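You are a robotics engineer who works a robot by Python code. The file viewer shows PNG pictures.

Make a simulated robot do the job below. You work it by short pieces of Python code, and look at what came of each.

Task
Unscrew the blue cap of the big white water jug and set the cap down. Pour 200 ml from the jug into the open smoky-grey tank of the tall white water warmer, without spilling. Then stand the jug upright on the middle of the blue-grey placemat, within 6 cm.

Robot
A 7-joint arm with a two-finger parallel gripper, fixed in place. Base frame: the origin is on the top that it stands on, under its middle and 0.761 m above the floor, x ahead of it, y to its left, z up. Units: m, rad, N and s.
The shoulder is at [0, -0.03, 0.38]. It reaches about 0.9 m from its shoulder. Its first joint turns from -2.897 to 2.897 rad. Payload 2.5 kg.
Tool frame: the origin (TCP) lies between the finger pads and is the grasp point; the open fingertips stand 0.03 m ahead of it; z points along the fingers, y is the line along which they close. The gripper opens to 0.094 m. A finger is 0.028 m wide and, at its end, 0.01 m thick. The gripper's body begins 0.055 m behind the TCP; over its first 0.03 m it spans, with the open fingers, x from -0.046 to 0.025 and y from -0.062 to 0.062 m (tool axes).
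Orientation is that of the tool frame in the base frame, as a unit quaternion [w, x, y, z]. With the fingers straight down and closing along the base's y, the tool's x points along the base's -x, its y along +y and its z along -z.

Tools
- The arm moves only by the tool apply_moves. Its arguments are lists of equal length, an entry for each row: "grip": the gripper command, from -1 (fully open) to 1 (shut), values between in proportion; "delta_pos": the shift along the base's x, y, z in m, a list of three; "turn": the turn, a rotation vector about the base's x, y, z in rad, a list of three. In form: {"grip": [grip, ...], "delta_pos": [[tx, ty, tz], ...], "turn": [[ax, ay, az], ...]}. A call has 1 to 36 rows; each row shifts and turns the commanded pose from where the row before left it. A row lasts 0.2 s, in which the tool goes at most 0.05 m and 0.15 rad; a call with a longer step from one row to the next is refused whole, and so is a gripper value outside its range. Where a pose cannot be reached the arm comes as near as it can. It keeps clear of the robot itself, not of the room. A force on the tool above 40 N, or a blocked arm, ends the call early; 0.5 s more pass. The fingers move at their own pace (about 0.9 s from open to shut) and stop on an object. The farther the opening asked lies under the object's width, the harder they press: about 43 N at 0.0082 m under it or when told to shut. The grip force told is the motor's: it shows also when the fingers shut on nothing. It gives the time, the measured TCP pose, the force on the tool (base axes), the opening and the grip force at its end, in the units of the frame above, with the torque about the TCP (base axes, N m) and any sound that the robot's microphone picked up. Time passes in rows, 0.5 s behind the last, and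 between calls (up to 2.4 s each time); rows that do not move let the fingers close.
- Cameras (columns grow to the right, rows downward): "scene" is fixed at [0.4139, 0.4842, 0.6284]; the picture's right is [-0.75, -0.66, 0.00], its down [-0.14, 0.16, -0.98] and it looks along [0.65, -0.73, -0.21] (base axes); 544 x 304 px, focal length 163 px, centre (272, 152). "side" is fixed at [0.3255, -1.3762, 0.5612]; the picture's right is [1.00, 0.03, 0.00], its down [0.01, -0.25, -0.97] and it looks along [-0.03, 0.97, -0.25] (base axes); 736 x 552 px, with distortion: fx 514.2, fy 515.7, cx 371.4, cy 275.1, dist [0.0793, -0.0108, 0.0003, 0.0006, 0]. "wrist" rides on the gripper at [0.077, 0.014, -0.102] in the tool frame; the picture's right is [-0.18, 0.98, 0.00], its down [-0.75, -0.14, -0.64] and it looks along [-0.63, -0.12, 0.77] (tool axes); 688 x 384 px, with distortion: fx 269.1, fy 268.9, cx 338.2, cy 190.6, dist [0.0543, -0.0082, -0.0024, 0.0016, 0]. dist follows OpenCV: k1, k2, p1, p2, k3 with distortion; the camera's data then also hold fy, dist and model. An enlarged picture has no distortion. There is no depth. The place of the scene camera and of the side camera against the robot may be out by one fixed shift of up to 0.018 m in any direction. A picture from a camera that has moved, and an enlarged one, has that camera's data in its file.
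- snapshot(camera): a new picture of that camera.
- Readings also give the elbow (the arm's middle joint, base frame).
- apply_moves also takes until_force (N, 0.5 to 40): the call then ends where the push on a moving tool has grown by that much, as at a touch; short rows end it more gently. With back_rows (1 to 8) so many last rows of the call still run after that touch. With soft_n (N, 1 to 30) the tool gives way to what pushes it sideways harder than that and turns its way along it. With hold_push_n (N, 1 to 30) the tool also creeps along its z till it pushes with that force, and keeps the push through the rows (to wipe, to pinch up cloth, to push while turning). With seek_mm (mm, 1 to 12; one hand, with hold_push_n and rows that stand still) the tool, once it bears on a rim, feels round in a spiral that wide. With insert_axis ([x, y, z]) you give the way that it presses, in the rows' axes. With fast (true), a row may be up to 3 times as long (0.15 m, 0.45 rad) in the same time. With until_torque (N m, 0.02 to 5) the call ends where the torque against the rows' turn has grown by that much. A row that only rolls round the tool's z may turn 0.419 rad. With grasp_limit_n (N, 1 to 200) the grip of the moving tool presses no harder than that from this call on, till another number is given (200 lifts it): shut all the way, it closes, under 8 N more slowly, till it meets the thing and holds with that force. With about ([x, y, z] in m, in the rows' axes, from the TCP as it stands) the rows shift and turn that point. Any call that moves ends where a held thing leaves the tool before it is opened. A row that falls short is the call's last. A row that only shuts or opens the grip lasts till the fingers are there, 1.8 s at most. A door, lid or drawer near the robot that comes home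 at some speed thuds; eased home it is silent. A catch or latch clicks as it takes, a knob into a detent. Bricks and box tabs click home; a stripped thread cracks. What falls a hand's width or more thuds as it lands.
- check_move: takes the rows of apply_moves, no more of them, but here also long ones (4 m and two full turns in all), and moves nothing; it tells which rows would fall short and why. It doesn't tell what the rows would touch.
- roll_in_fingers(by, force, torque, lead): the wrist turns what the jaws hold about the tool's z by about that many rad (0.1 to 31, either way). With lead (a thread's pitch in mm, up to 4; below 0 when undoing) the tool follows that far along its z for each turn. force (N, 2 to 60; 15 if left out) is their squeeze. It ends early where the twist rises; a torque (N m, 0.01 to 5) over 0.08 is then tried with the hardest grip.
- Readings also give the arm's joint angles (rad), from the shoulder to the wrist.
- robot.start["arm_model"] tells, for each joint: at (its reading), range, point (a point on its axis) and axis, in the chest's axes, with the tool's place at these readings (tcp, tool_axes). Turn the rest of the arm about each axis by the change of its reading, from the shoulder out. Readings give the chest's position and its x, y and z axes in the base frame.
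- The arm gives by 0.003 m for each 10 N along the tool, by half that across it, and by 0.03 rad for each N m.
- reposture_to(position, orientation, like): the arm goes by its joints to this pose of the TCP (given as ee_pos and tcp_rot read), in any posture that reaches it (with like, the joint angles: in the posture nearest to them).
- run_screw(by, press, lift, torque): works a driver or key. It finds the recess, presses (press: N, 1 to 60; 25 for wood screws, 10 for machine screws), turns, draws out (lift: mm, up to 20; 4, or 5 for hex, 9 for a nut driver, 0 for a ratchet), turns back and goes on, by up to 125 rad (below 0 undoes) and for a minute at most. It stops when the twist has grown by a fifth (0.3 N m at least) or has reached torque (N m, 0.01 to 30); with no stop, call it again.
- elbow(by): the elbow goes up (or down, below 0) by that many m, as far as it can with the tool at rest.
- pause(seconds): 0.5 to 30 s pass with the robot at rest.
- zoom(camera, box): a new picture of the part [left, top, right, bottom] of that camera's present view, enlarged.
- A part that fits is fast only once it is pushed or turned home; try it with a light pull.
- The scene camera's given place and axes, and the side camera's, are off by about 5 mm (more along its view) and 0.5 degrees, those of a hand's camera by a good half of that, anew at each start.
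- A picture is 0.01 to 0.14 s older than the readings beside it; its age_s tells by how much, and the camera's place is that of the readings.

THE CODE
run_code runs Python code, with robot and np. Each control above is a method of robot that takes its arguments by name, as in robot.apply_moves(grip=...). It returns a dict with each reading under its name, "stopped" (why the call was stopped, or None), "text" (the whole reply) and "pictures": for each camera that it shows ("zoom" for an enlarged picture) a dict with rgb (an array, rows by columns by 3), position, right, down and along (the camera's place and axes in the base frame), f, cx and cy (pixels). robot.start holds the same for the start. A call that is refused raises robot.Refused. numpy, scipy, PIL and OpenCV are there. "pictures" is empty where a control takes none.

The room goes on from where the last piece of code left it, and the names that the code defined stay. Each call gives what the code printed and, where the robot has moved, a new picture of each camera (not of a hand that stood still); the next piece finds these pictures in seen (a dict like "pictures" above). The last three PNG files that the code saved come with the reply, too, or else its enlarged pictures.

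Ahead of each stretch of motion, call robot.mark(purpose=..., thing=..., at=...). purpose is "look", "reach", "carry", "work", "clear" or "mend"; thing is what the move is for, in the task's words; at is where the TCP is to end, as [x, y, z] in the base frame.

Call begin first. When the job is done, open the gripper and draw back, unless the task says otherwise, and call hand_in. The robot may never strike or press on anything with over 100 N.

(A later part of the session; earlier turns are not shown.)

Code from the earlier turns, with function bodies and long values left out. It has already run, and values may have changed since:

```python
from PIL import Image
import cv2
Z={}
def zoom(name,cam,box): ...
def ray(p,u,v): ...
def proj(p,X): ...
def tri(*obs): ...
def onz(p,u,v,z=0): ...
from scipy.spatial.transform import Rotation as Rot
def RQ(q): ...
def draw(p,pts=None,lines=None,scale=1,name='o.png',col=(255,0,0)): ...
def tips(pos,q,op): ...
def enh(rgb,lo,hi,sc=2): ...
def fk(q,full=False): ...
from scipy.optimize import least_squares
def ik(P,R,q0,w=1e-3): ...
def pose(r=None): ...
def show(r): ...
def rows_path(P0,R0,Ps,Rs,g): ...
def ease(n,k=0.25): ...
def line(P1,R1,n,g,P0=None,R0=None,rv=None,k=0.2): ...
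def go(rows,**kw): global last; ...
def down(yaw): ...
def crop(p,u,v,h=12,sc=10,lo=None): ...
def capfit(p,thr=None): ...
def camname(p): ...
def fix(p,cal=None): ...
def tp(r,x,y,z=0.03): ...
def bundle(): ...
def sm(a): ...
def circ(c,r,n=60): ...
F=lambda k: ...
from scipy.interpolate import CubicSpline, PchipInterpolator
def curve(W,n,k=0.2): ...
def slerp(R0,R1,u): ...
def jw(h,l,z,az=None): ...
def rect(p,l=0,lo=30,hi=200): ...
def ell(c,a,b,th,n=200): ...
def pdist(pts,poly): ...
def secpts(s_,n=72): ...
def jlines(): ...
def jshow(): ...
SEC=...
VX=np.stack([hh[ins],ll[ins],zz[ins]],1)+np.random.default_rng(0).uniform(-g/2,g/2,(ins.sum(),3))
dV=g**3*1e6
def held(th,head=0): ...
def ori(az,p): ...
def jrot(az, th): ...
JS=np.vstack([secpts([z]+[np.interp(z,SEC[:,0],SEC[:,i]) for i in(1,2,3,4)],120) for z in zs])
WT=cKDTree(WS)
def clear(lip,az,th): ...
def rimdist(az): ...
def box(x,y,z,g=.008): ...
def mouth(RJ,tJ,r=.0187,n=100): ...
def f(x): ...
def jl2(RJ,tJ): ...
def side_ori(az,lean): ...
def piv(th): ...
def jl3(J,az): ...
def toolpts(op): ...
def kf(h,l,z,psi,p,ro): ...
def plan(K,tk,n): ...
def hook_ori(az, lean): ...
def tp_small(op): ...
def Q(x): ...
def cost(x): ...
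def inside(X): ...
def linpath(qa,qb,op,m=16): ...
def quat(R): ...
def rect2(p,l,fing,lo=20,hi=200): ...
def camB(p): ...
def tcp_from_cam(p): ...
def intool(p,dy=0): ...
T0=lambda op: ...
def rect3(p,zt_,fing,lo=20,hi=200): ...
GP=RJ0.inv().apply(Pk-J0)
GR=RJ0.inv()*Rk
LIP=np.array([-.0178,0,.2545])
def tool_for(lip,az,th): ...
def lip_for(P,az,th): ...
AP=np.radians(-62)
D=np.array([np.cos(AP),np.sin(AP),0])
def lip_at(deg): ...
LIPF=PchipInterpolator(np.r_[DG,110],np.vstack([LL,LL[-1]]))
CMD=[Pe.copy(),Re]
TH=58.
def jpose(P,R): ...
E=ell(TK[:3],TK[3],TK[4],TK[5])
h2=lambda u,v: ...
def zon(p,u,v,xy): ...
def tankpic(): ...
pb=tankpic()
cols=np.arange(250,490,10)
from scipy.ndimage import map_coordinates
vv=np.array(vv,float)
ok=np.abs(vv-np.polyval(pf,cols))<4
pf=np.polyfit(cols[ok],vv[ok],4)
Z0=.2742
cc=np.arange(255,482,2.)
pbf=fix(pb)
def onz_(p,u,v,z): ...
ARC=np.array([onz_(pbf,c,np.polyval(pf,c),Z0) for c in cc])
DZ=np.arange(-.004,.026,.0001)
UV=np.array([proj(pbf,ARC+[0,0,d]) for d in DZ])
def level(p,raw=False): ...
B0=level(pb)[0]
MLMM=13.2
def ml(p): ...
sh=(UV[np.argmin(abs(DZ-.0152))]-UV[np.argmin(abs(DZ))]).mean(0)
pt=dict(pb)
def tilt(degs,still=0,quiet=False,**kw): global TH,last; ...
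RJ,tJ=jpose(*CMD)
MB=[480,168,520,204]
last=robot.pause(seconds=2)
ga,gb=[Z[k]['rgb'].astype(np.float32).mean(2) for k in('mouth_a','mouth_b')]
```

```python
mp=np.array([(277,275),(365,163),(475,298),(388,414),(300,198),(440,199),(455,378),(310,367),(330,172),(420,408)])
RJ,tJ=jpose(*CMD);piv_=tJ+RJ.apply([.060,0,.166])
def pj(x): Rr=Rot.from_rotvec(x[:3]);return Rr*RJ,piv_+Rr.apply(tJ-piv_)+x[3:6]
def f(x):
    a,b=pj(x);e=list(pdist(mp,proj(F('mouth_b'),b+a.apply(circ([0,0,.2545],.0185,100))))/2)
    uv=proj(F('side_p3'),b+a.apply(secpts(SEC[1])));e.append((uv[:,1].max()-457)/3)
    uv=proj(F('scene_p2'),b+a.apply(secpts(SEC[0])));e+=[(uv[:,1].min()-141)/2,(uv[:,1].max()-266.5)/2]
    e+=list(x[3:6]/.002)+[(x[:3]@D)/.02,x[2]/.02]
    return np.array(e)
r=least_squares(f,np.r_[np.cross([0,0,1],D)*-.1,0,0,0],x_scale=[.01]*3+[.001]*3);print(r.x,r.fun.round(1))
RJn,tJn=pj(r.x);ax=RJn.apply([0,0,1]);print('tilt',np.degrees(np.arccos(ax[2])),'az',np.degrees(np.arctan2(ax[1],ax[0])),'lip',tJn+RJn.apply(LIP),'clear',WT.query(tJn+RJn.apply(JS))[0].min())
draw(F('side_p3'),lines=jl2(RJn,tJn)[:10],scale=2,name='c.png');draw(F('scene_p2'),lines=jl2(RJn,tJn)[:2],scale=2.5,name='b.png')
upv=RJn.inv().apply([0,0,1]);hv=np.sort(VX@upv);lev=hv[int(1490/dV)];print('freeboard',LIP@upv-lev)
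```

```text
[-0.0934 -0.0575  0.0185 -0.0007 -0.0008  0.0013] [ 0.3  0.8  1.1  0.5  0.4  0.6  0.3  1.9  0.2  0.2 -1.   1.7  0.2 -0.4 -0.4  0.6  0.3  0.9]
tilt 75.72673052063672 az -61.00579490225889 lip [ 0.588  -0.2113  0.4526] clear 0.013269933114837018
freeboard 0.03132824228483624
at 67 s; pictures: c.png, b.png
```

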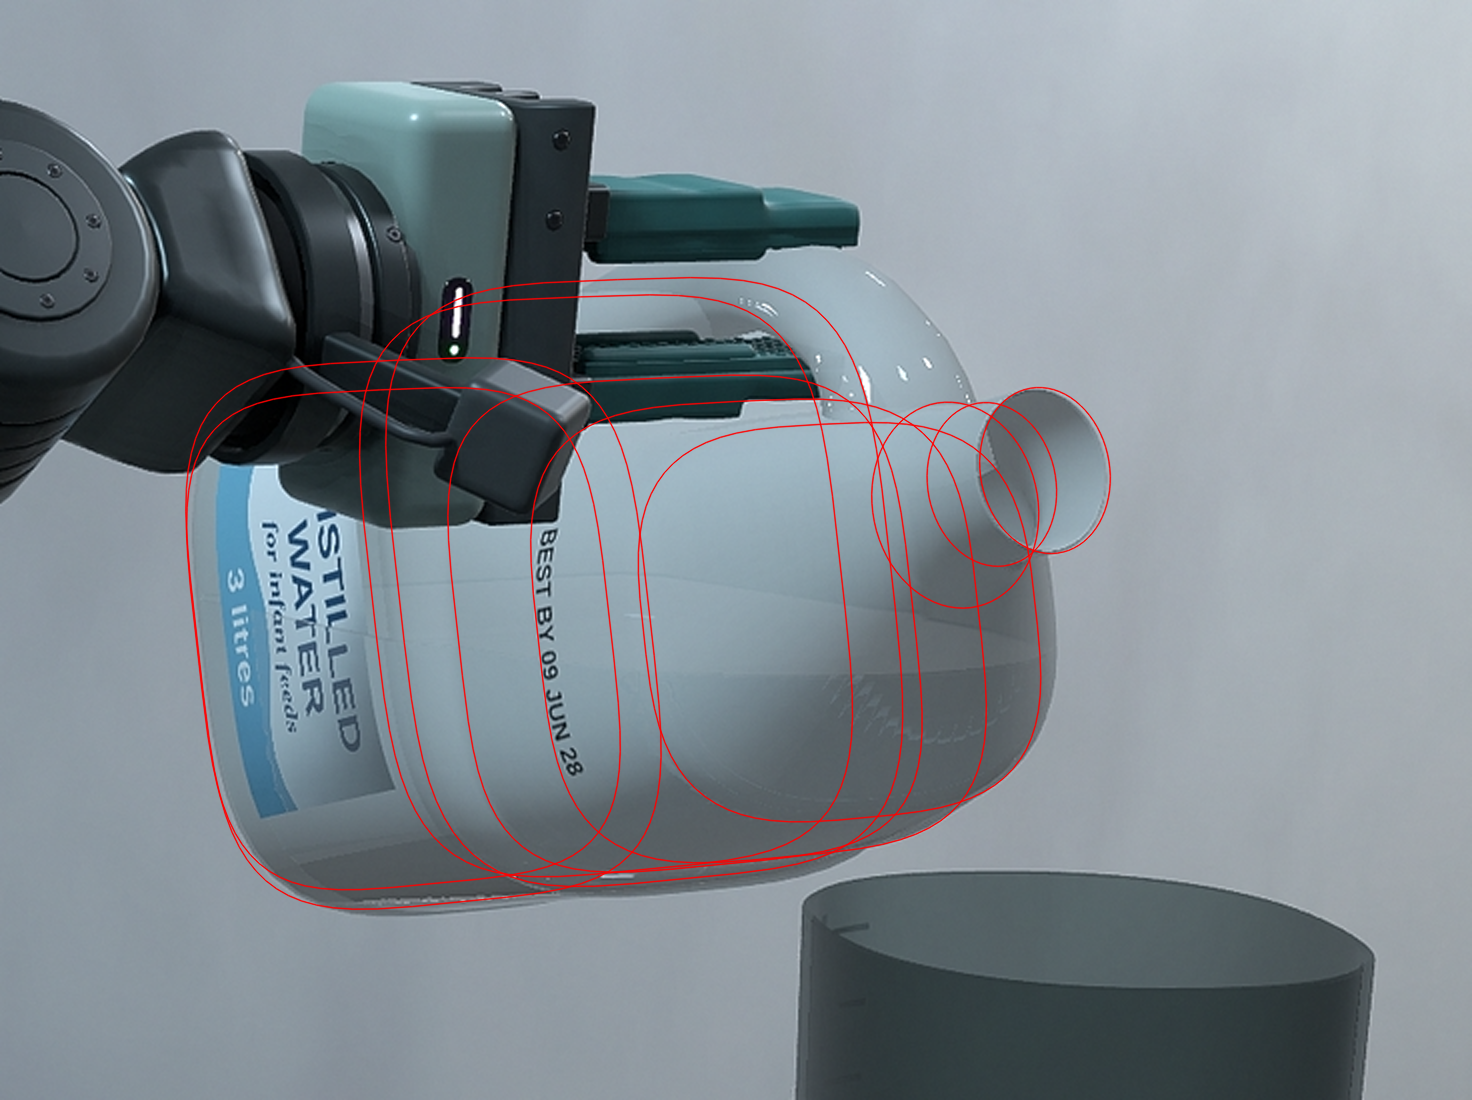

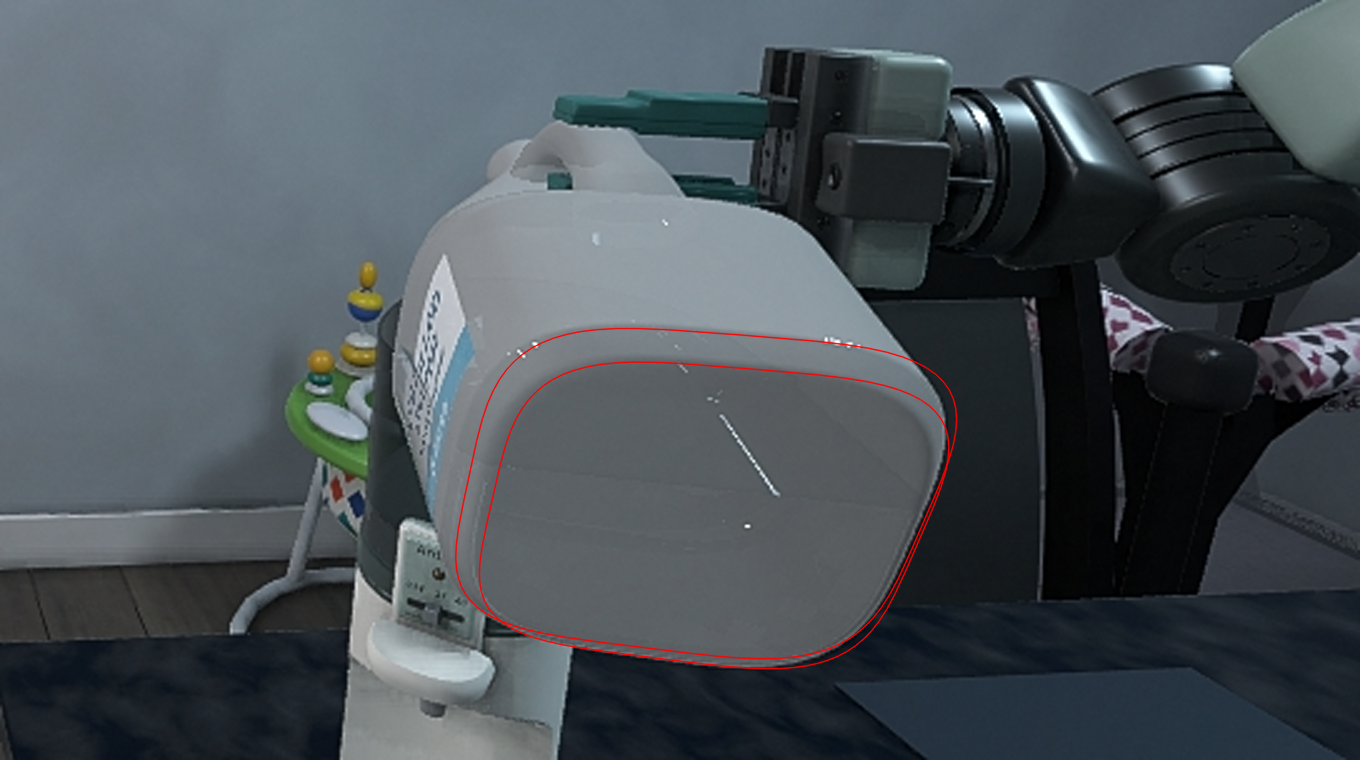

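```python
GP0,GR0=GP.copy(),GR
GP=RJn.inv().apply(CMD[0]-tJn);GR=RJn.inv()*CMD[1];print(GP,GP0)
AP=np.radians(-61);TH=75.7
lipn=tJn+RJn.apply(LIP)
LL2=np.array([LIPF(58)+[0,0,.004],LIPF(66)+[0,0,.004],lipn,[.5862,-.2095,.4385],[.5850,-.2080,.4275],[.5850,-.2080,.4265],[.5850,-.2080,.4265]])
LIPF=PchipInterpolator([58,66,75.7,83,88,90,110],LL2)
print([(d,round(clear(LIPF(d),AP,np.radians(d)),3)) for d in(58,66,70,75.7,80,83,86,88,90,93)])
print(tool_for(LIPF(75.7),AP,np.radians(75.7))[0],CMD[0])
o=[tool_for(LIPF(d),AP,np.radians(d)) for d in np.arange(78,100,2)];print(robot.check_move(**rows_path(*CMD,[a for a,b in o],[b for a,b in o],1))['text'])
robot.mark(purpose='work',thing='water jug (pour into the tank)',at=[float(a) for a in tool_for(LIPF(91),AP,np.radians(91))[0]])
r=tilt(list(75.7+9.8*ease(9,.35)),still=3)
print(ml(tankpic()))
zoom('mouth_c','side',[470,175,530,235]);zoom('side_p2','side',[430,165,550,265])
RJ,tJ=jpose(*CMD)
draw(F('side_p2'),lines=jl2(RJ,tJ)[6:10]+[E],scale=2,name='a.png')
Image.fromarray(enh(Z['mouth_c']['rgb'],50,180,1.5)).save('c.png')
```

```text
[0.0592 0.0153 0.1651] [0.0602 0.0163 0.166 ]
[(58, np.float64(0.028)), (66, np.float64(0.026)), (70, np.float64(0.02)), (75.7, np.float64(0.013)), (80, np.float64(0.013)), (83, np.float64(0.014)), (86, np.float64(0.015)), (88, np.float64(0.016)), (90, np.float64(0.018)), (93, np.float64(0.022))]
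[ 0.5234 -0.1263  0.5051] [ 0.523  -0.1266  0.5051]
every row is in reach
{'stopped': None, 'clock': 69.6, 'ee_pos': [0.525, -0.1323, 0.5014], 'tcp_rot': [0.646, -0.555, 0.442, -0.281], 'contact_force': [-0.1, -0.4, -15.3], 'mean force': [-0.01, -0.08, -15.2], 'moment': [-0.97, -0.25, 0.06], 'opening': 0.0237, 'grip_force': 43.3, 'joint angles': [1.026, 0.372, 0.602, 2.075, 1.941, 1.012, 2.417], 'elbow': [0.1034, -0.1566, 0.7084], "joints allow a turn about the tool's z of": [0.524, -5.411]}
(np.float64(0.027372451170591665), np.float32(11.916585), np.float32(0.39901033))
mouth_c {'position': array([ 0.3255, -1.3762,  0.5612]), 'right': array([0.9994, 0.0349, 0.    ]), 'down': array([ 0.0087, -0.2504, -0.9681]), 'along': array([-0.0338,  0.9675, -0.2506]), 'f': np.float64(4750.9), 'cx': np.float64(-811.3), 'cy': np.float64(916.8), 'age_s': np.float64(0.028)} (550, 736, 3)
side_p2 {'position': array([ 0.3255, -1.3762,  0.5612]), 'right': array([0.9994, 0.0349, 0.    ]), 'down': array([ 0.0087, -0.2504, -0.9681]), 'along': array([-0.0338,  0.9675, -0.2506]), 'f': np.float64(2849.8), 'cx': np.float64(-283.6), 'cy': np.float64(605.7), 'age_s': np.float64(0.014)} (550, 736, 3)
at 70 s; pictures: scene, wrist, side, a.png, c.png
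```

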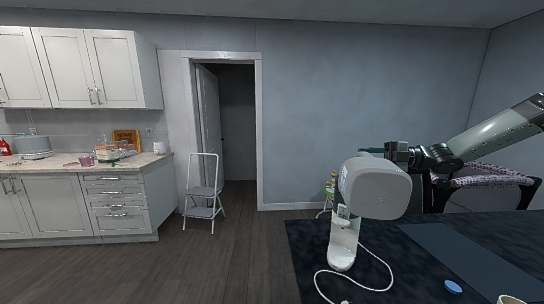

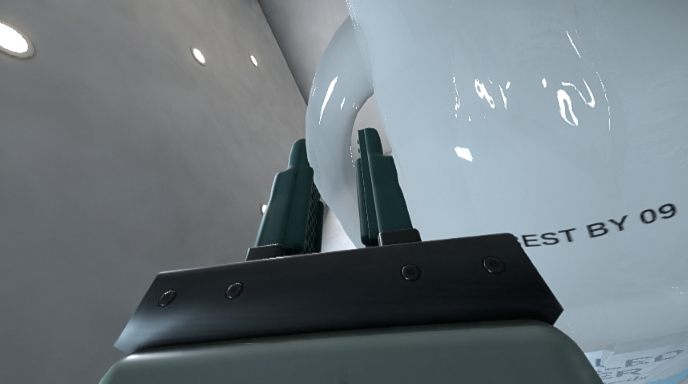

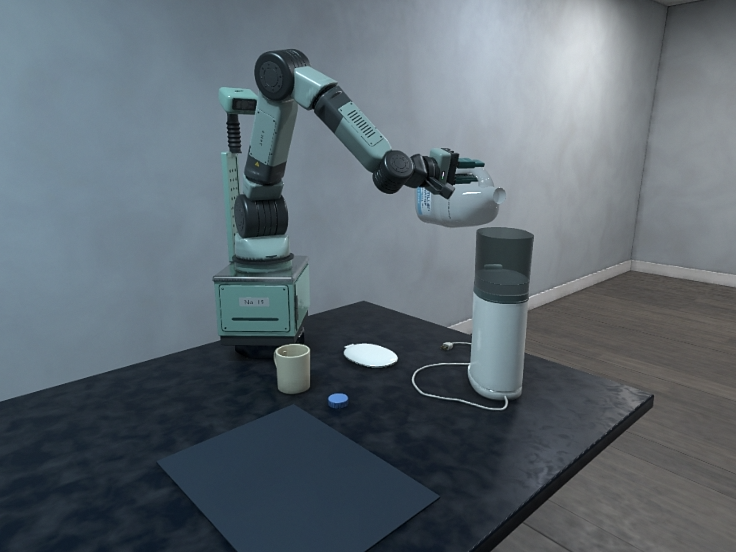

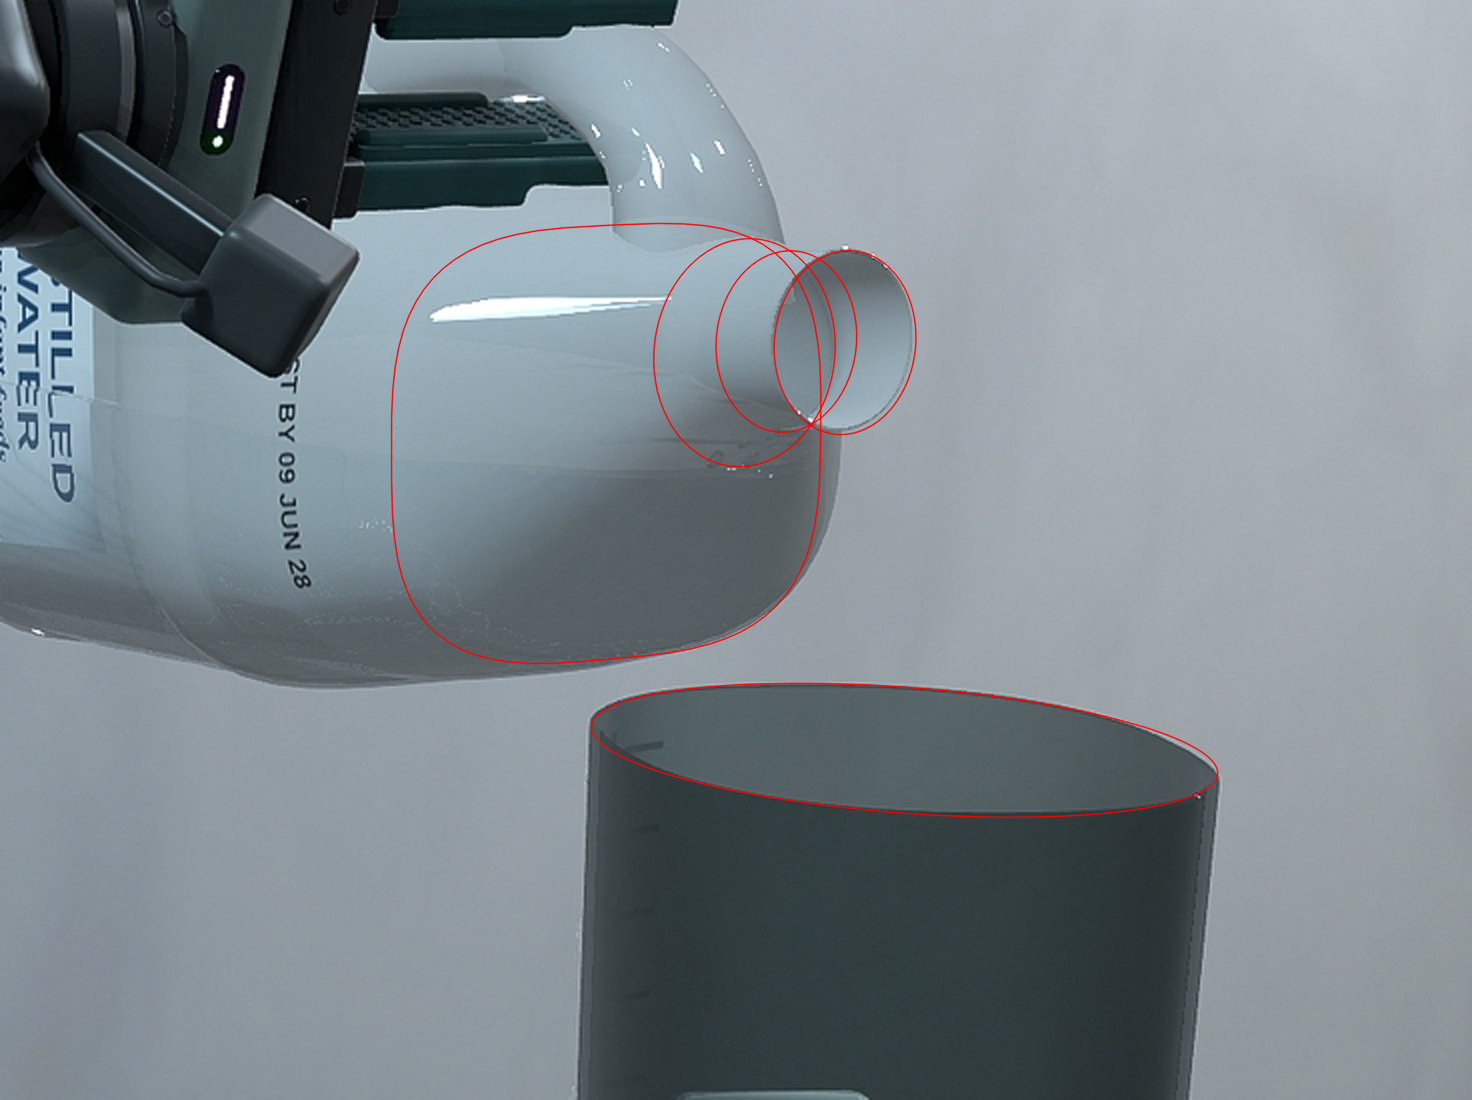

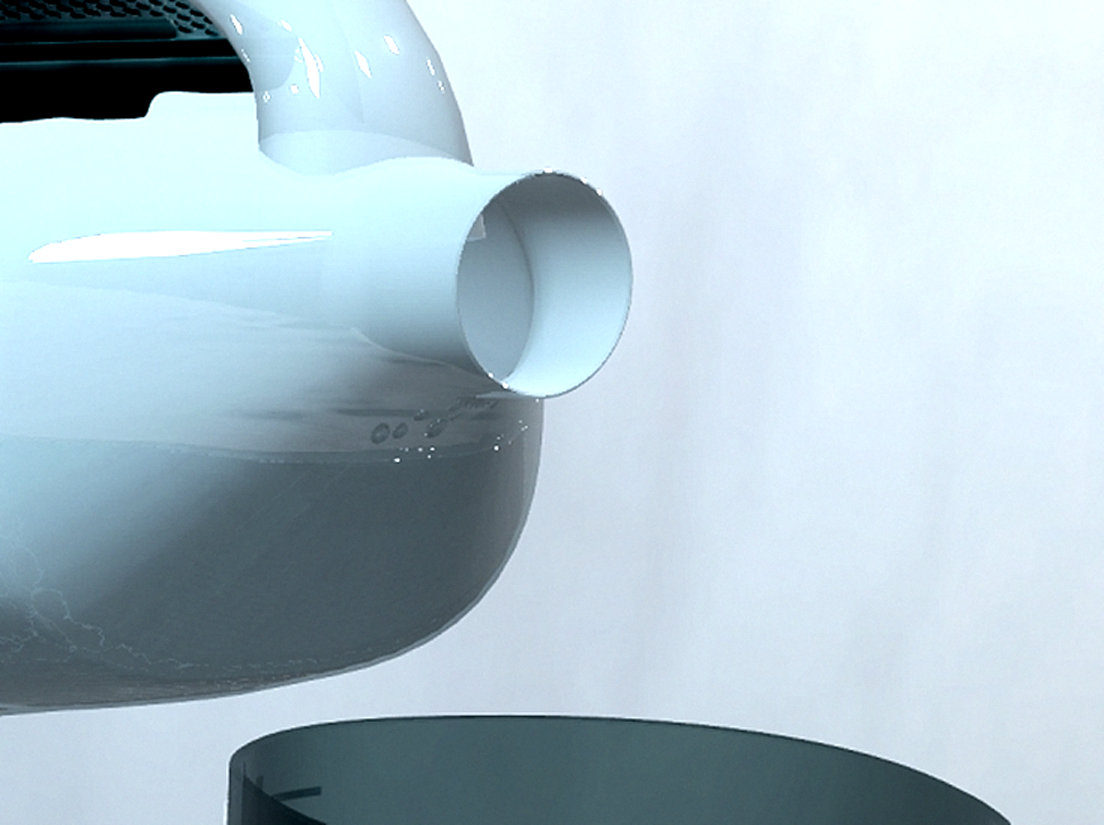

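```python
LOG=[];PICS=[]
def sense():
    p=tankpic();v,a,b=ml(p);PICS.append(p['rgb']);LOG.append((last['clock'],TH,v,a,b,last['contact_force'][2]));print(np.round(LOG[-1],2));return v
def step(d,n=3): return tilt(list(TH+d*np.arange(1,n+1)/n),quiet=True)
step(2.4,5);v=sense()
while v<6 and TH<93.5 and not last['stopped']:
    step(.6);v=sense()
zoom('stream','side',[455,170,555,300])
Image.fromarray(enh(Z['stream']['rgb'],30,180,2)).save('a.png');Image.fromarray(enh(PICS[-1],30,130,1.5)).save('b.png')
if v<6: tilt([TH-1,TH-2.5,TH-4])
```

```text
[ 72.2   87.9    0.06  11.92   0.4  -14.7 ]
[ 73.1   88.5    0.06  11.92   0.38 -15.5 ]
[ 74.2   89.1    0.    11.92   0.41 -16.5 ]
[ 75.1   89.7   -0.    11.93   0.39 -15.5 ]
[ 76.2   90.3    0.65  12.     0.97 -16.6 ]
[ 77.1   90.9    9.72  11.6    3.68 -15.7 ]
stream {'position': array([ 0.3255, -1.3762,  0.5612]), 'right': array([0.9994, 0.0349, 0.    ]), 'down': array([ 0.0087, -0.2504, -0.9681]), 'along': array([-0.0338,  0.9675, -0.2506]), 'f': np.float64(2194.3), 'cx': np.float64(-197.1), 'cy': np.float64(444.7), 'age_s': np.float64(0.036)} (550, 736, 3)
at 77 s; pictures: scene, wrist, side, a.png, b.png
```

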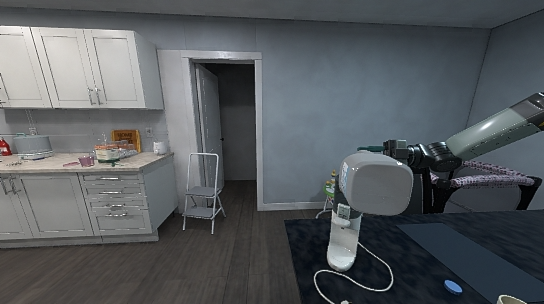

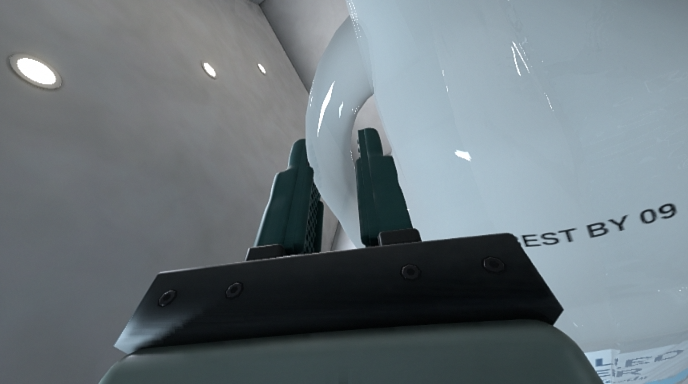

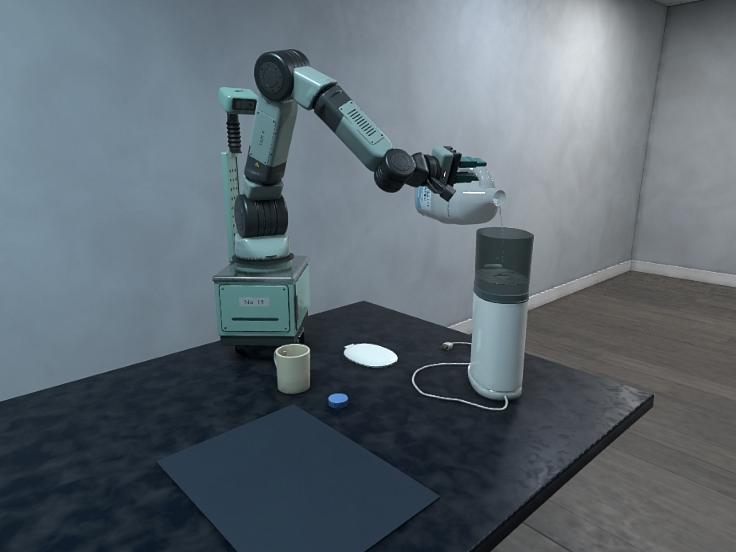

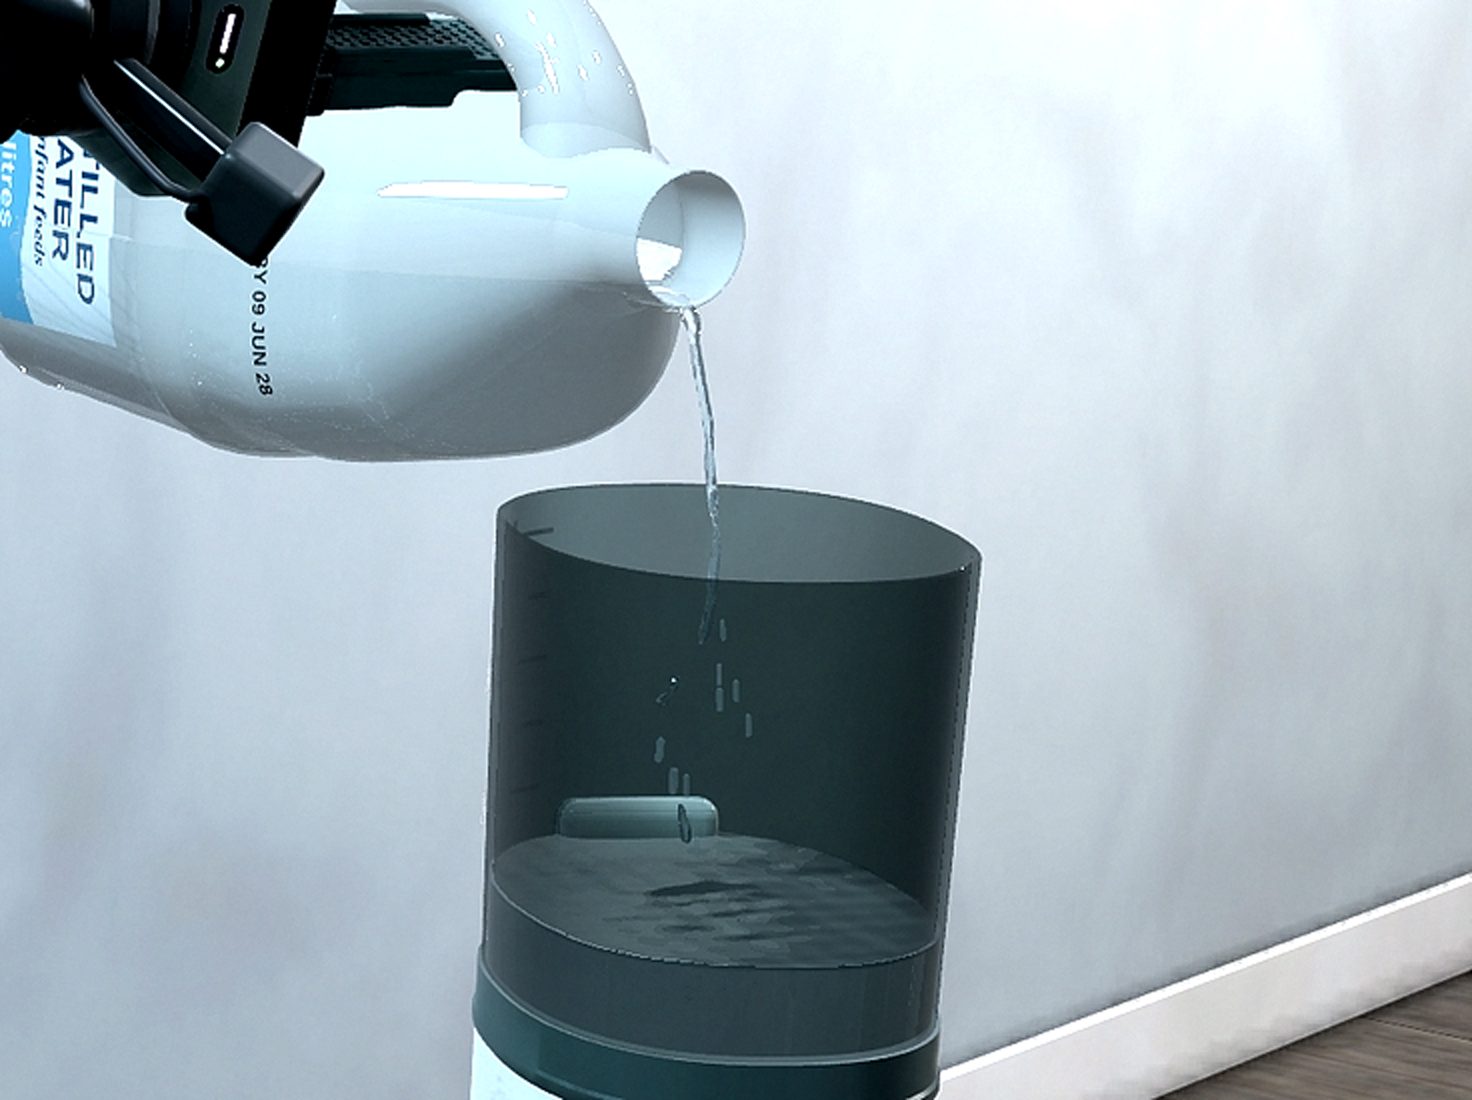

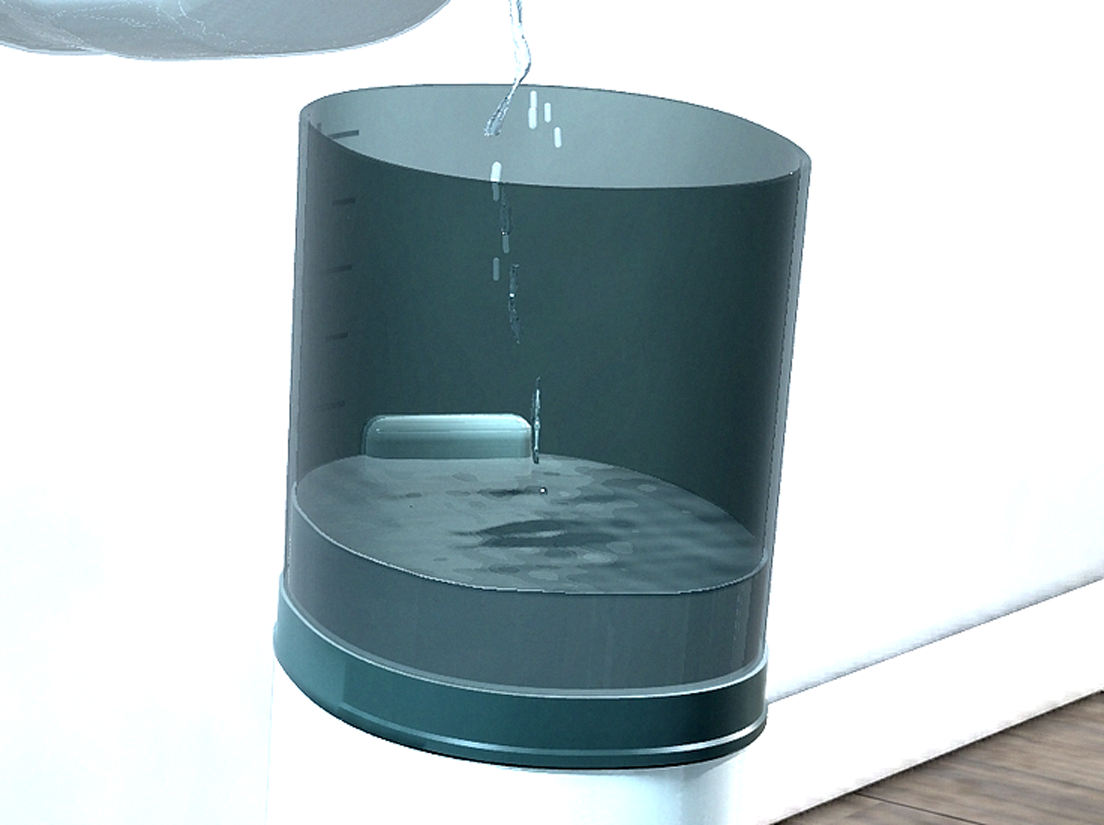

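```python
LAG=0.62
step(.3,2);v=sense();done=False
for it in range(40):
    t_,v_=np.array([(l[0],l[2]) for l in LOG[-3:]]).T
    Qf=max((v_[-1]-v_[-2])/(t_[-1]-t_[-2]),0) if it<1 else max(np.polyfit(t_,v_,1)[0],0)
    if LOG[-1][3]<4 or last['stopped'] or TH>97: print('guard');break
    trem=(200-v)/max(Qf,1e-3)-LAG
    print('   flow',round(Qf,1),'time left',round(trem,2))
    if trem<.75: done=True;break
    Qd=17 if v<135 else 11
    d=np.clip(Qf/75*(1 if v<135 else .3)+.035*(Qd-Qf),0,.5)
    if trem<1.8: tilt([TH],quiet=True)
    else: step(d,3)
    v=sense()
nw=int(np.clip(round(trem/.2),0,4)) if done else 0
T0_=TH
r=tilt([T0_]*nw+[T0_-a for a in(1.5,3.7,6,8,9.6,10.7,11.2)],still=10)
v=sense()
Image.fromarray(np.hstack([enh(PICS[k][:,150:600],30,130,1) for k in(-5,-2,-1)])).save('b.png')
zoom('stream','side',[410,150,570,320]);Image.fromarray(enh(Z['stream']['rgb'],20,190,2)).save('a.png')
```

```text
[ 80.    91.2   27.65  11.89   1.78 -15.4 ]
   flow 6.2 time left 27.24
[ 81.1   91.66  30.68  11.39   3.1  -14.2 ]
   flow 5.4 time left 30.54
[ 82.1   92.14  61.57  11.73   4.7  -14.7 ]
   flow 15.9 time left 8.07
[ 83.1   92.39  74.39  10.51   4.44 -14.6 ]
   flow 21.9 time left 5.13
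[ 84.2   92.51  96.66   9.97   3.86 -14.3 ]
   flow 16.8 time left 5.54
[ 85.2   92.74  86.07   4.05   2.94 -14.2 ]
   flow 5.8 time left 19.01
[ 85.9   93.21 286.05   6.42   5.97 -13.9 ]
   flow 103.0 time left -1.46
{'stopped': None, 'clock': 89.4, 'ee_pos': [0.5261, -0.1301, 0.5032], 'tcp_rot': [0.638, -0.566, 0.426, -0.301], 'contact_force': [0.3, 0.1, -14.2], 'mean force': [0.11, -0.11, -14.14], 'moment': [-0.87, -0.21, 0.04], 'opening': 0.0237, 'grip_force': 43.0, 'joint angles': [1.018, 0.365, 0.593, 2.08, 1.95, 1.018, 2.356], 'elbow': [0.1035, -0.1525, 0.7083], "joints allow a turn about the tool's z of": [0.698, -5.411]}
[ 89.4   82.01 107.64  12.     1.51 -14.2 ]
stream {'position': array([ 0.3255, -1.3762,  0.5612]), 'right': array([0.9994, 0.0349, 0.    ]), 'down': array([ 0.0087, -0.2504, -0.9681]), 'along': array([-0.0338,  0.9675, -0.2506]), 'f': np.float64(1675.8), 'cx': np.float64(-14.3), 'cy': np.float64(404.5), 'age_s': np.float64(0.037)} (550, 736, 3)
at 89 s; pictures: scene, wrist, side, b.png, a.png
```

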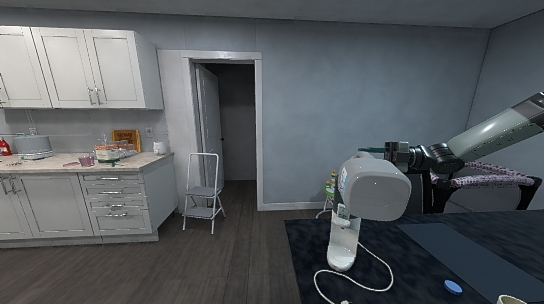

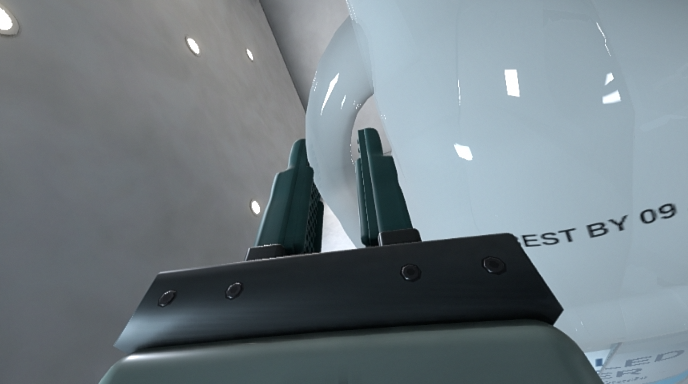

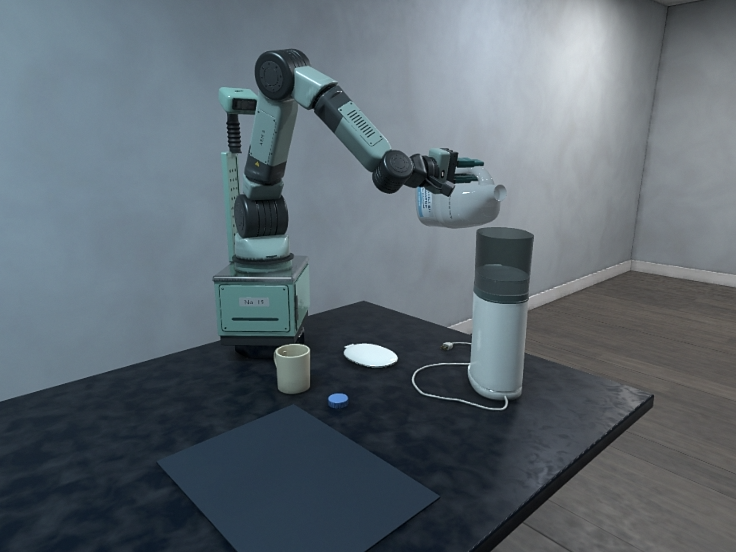

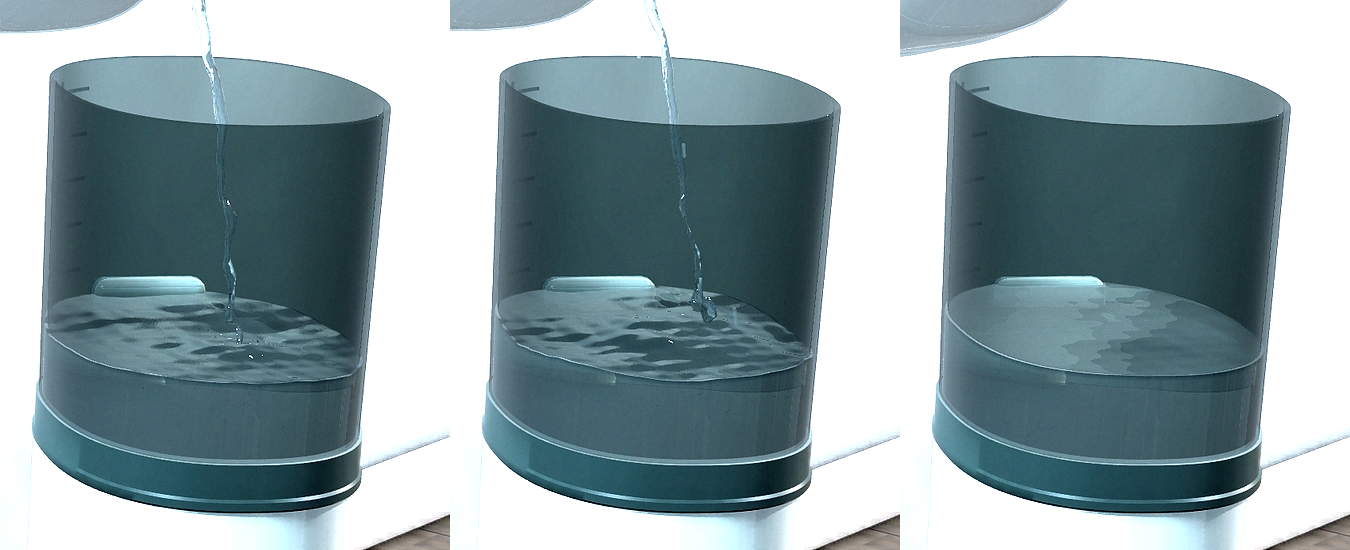

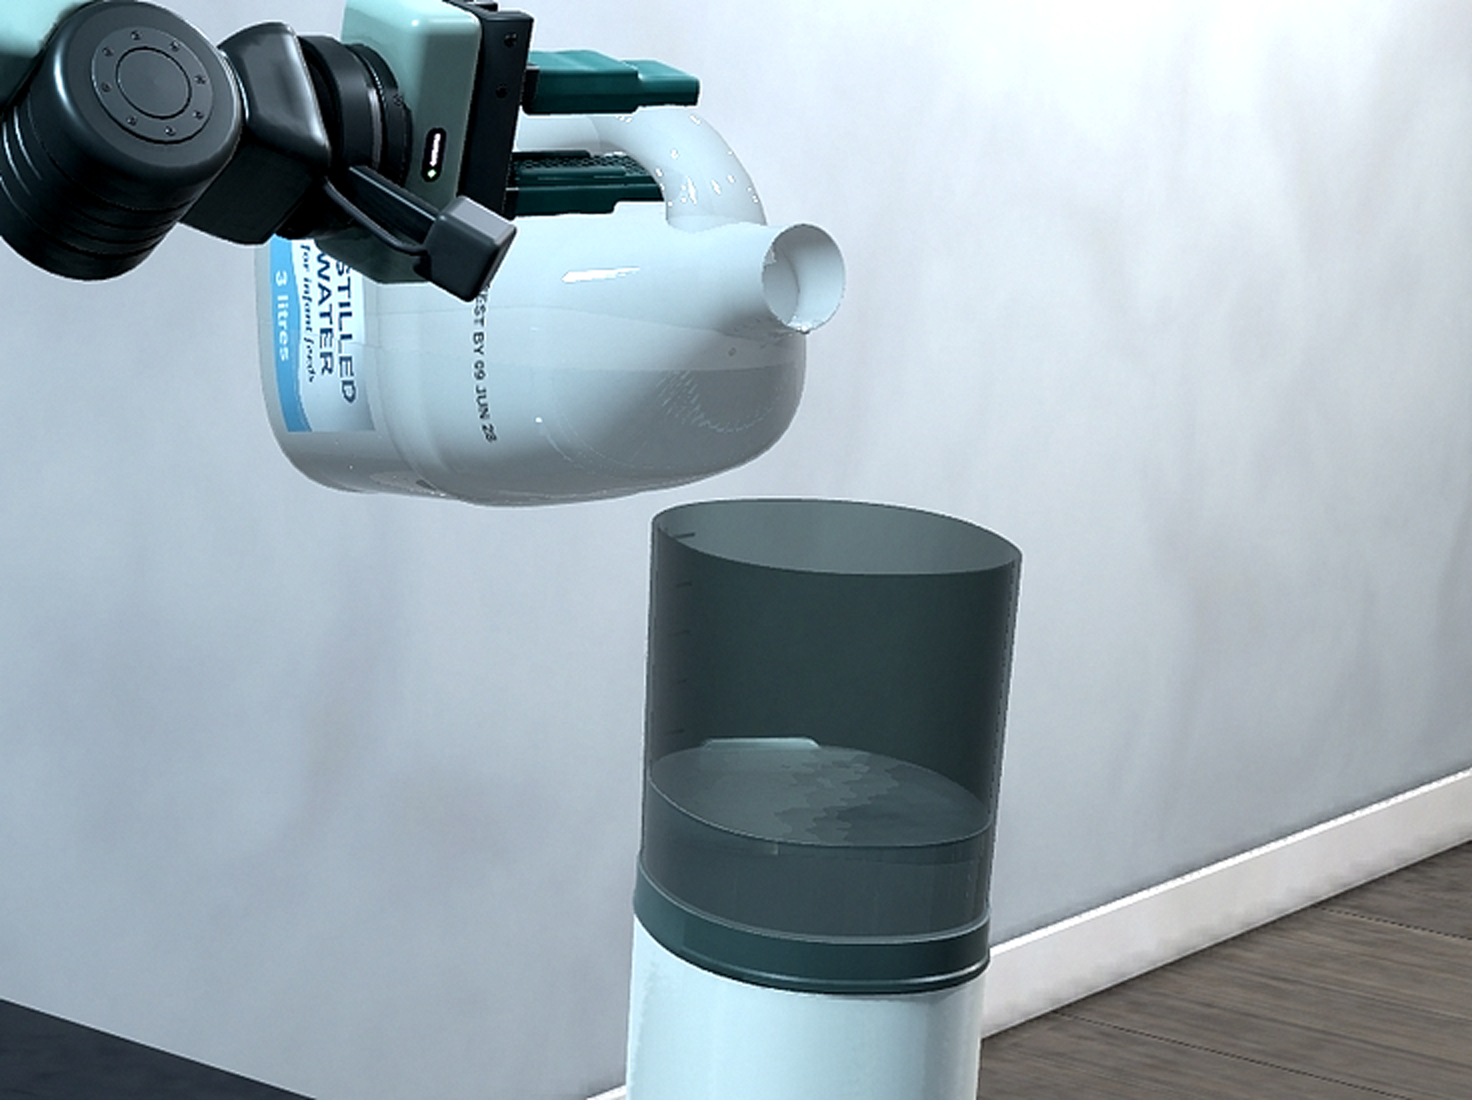

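```python
print(ml(tankpic()))
last=robot.pause(seconds=3);show(last)
p=tankpic();print(ml(p));PICS.append(p['rgb'])
im=enh(p['rgb'],30,130,2);k=np.argmin(abs(DZ-level(p)[0]))
cv2.polylines(im,[np.round(UV[k]*2+.5).astype(np.int32)],False,(255,0,0),1);Image.fromarray(im).save('a.png')
Image.fromarray(np.vstack([np.hstack([enh(PICS[k][250:420,180:530],30,130,1.3) for k in ks]) for ks in((6,7,8),(9,10,11),(12,13,14))])).save('b.png')
```

```text
(np.float64(107.63055316521312), np.float32(12.0), np.float32(1.4871019))
{'stopped': None, 'clock': 92.4, 'ee_pos': [0.5261, -0.1301, 0.5032], 'tcp_rot': [0.638, -0.566, 0.426, -0.301], 'contact_force': [0.7, -0.4, -14.4], 'mean force': [0.03, 0.16, -14.21], 'moment': [-0.87, -0.22, 0.02], 'opening': 0.0237, 'grip_force': 42.7, 'joint angles': [1.018, 0.365, 0.593, 2.08, 1.95, 1.018, 2.356], 'elbow': [0.1035, -0.1525, 0.7083]}
(np.float64(107.87894821601087), np.float32(12.0), np.float32(0.68071413))
at 92 s; pictures: scene, wrist, side, a.png, b.png
```

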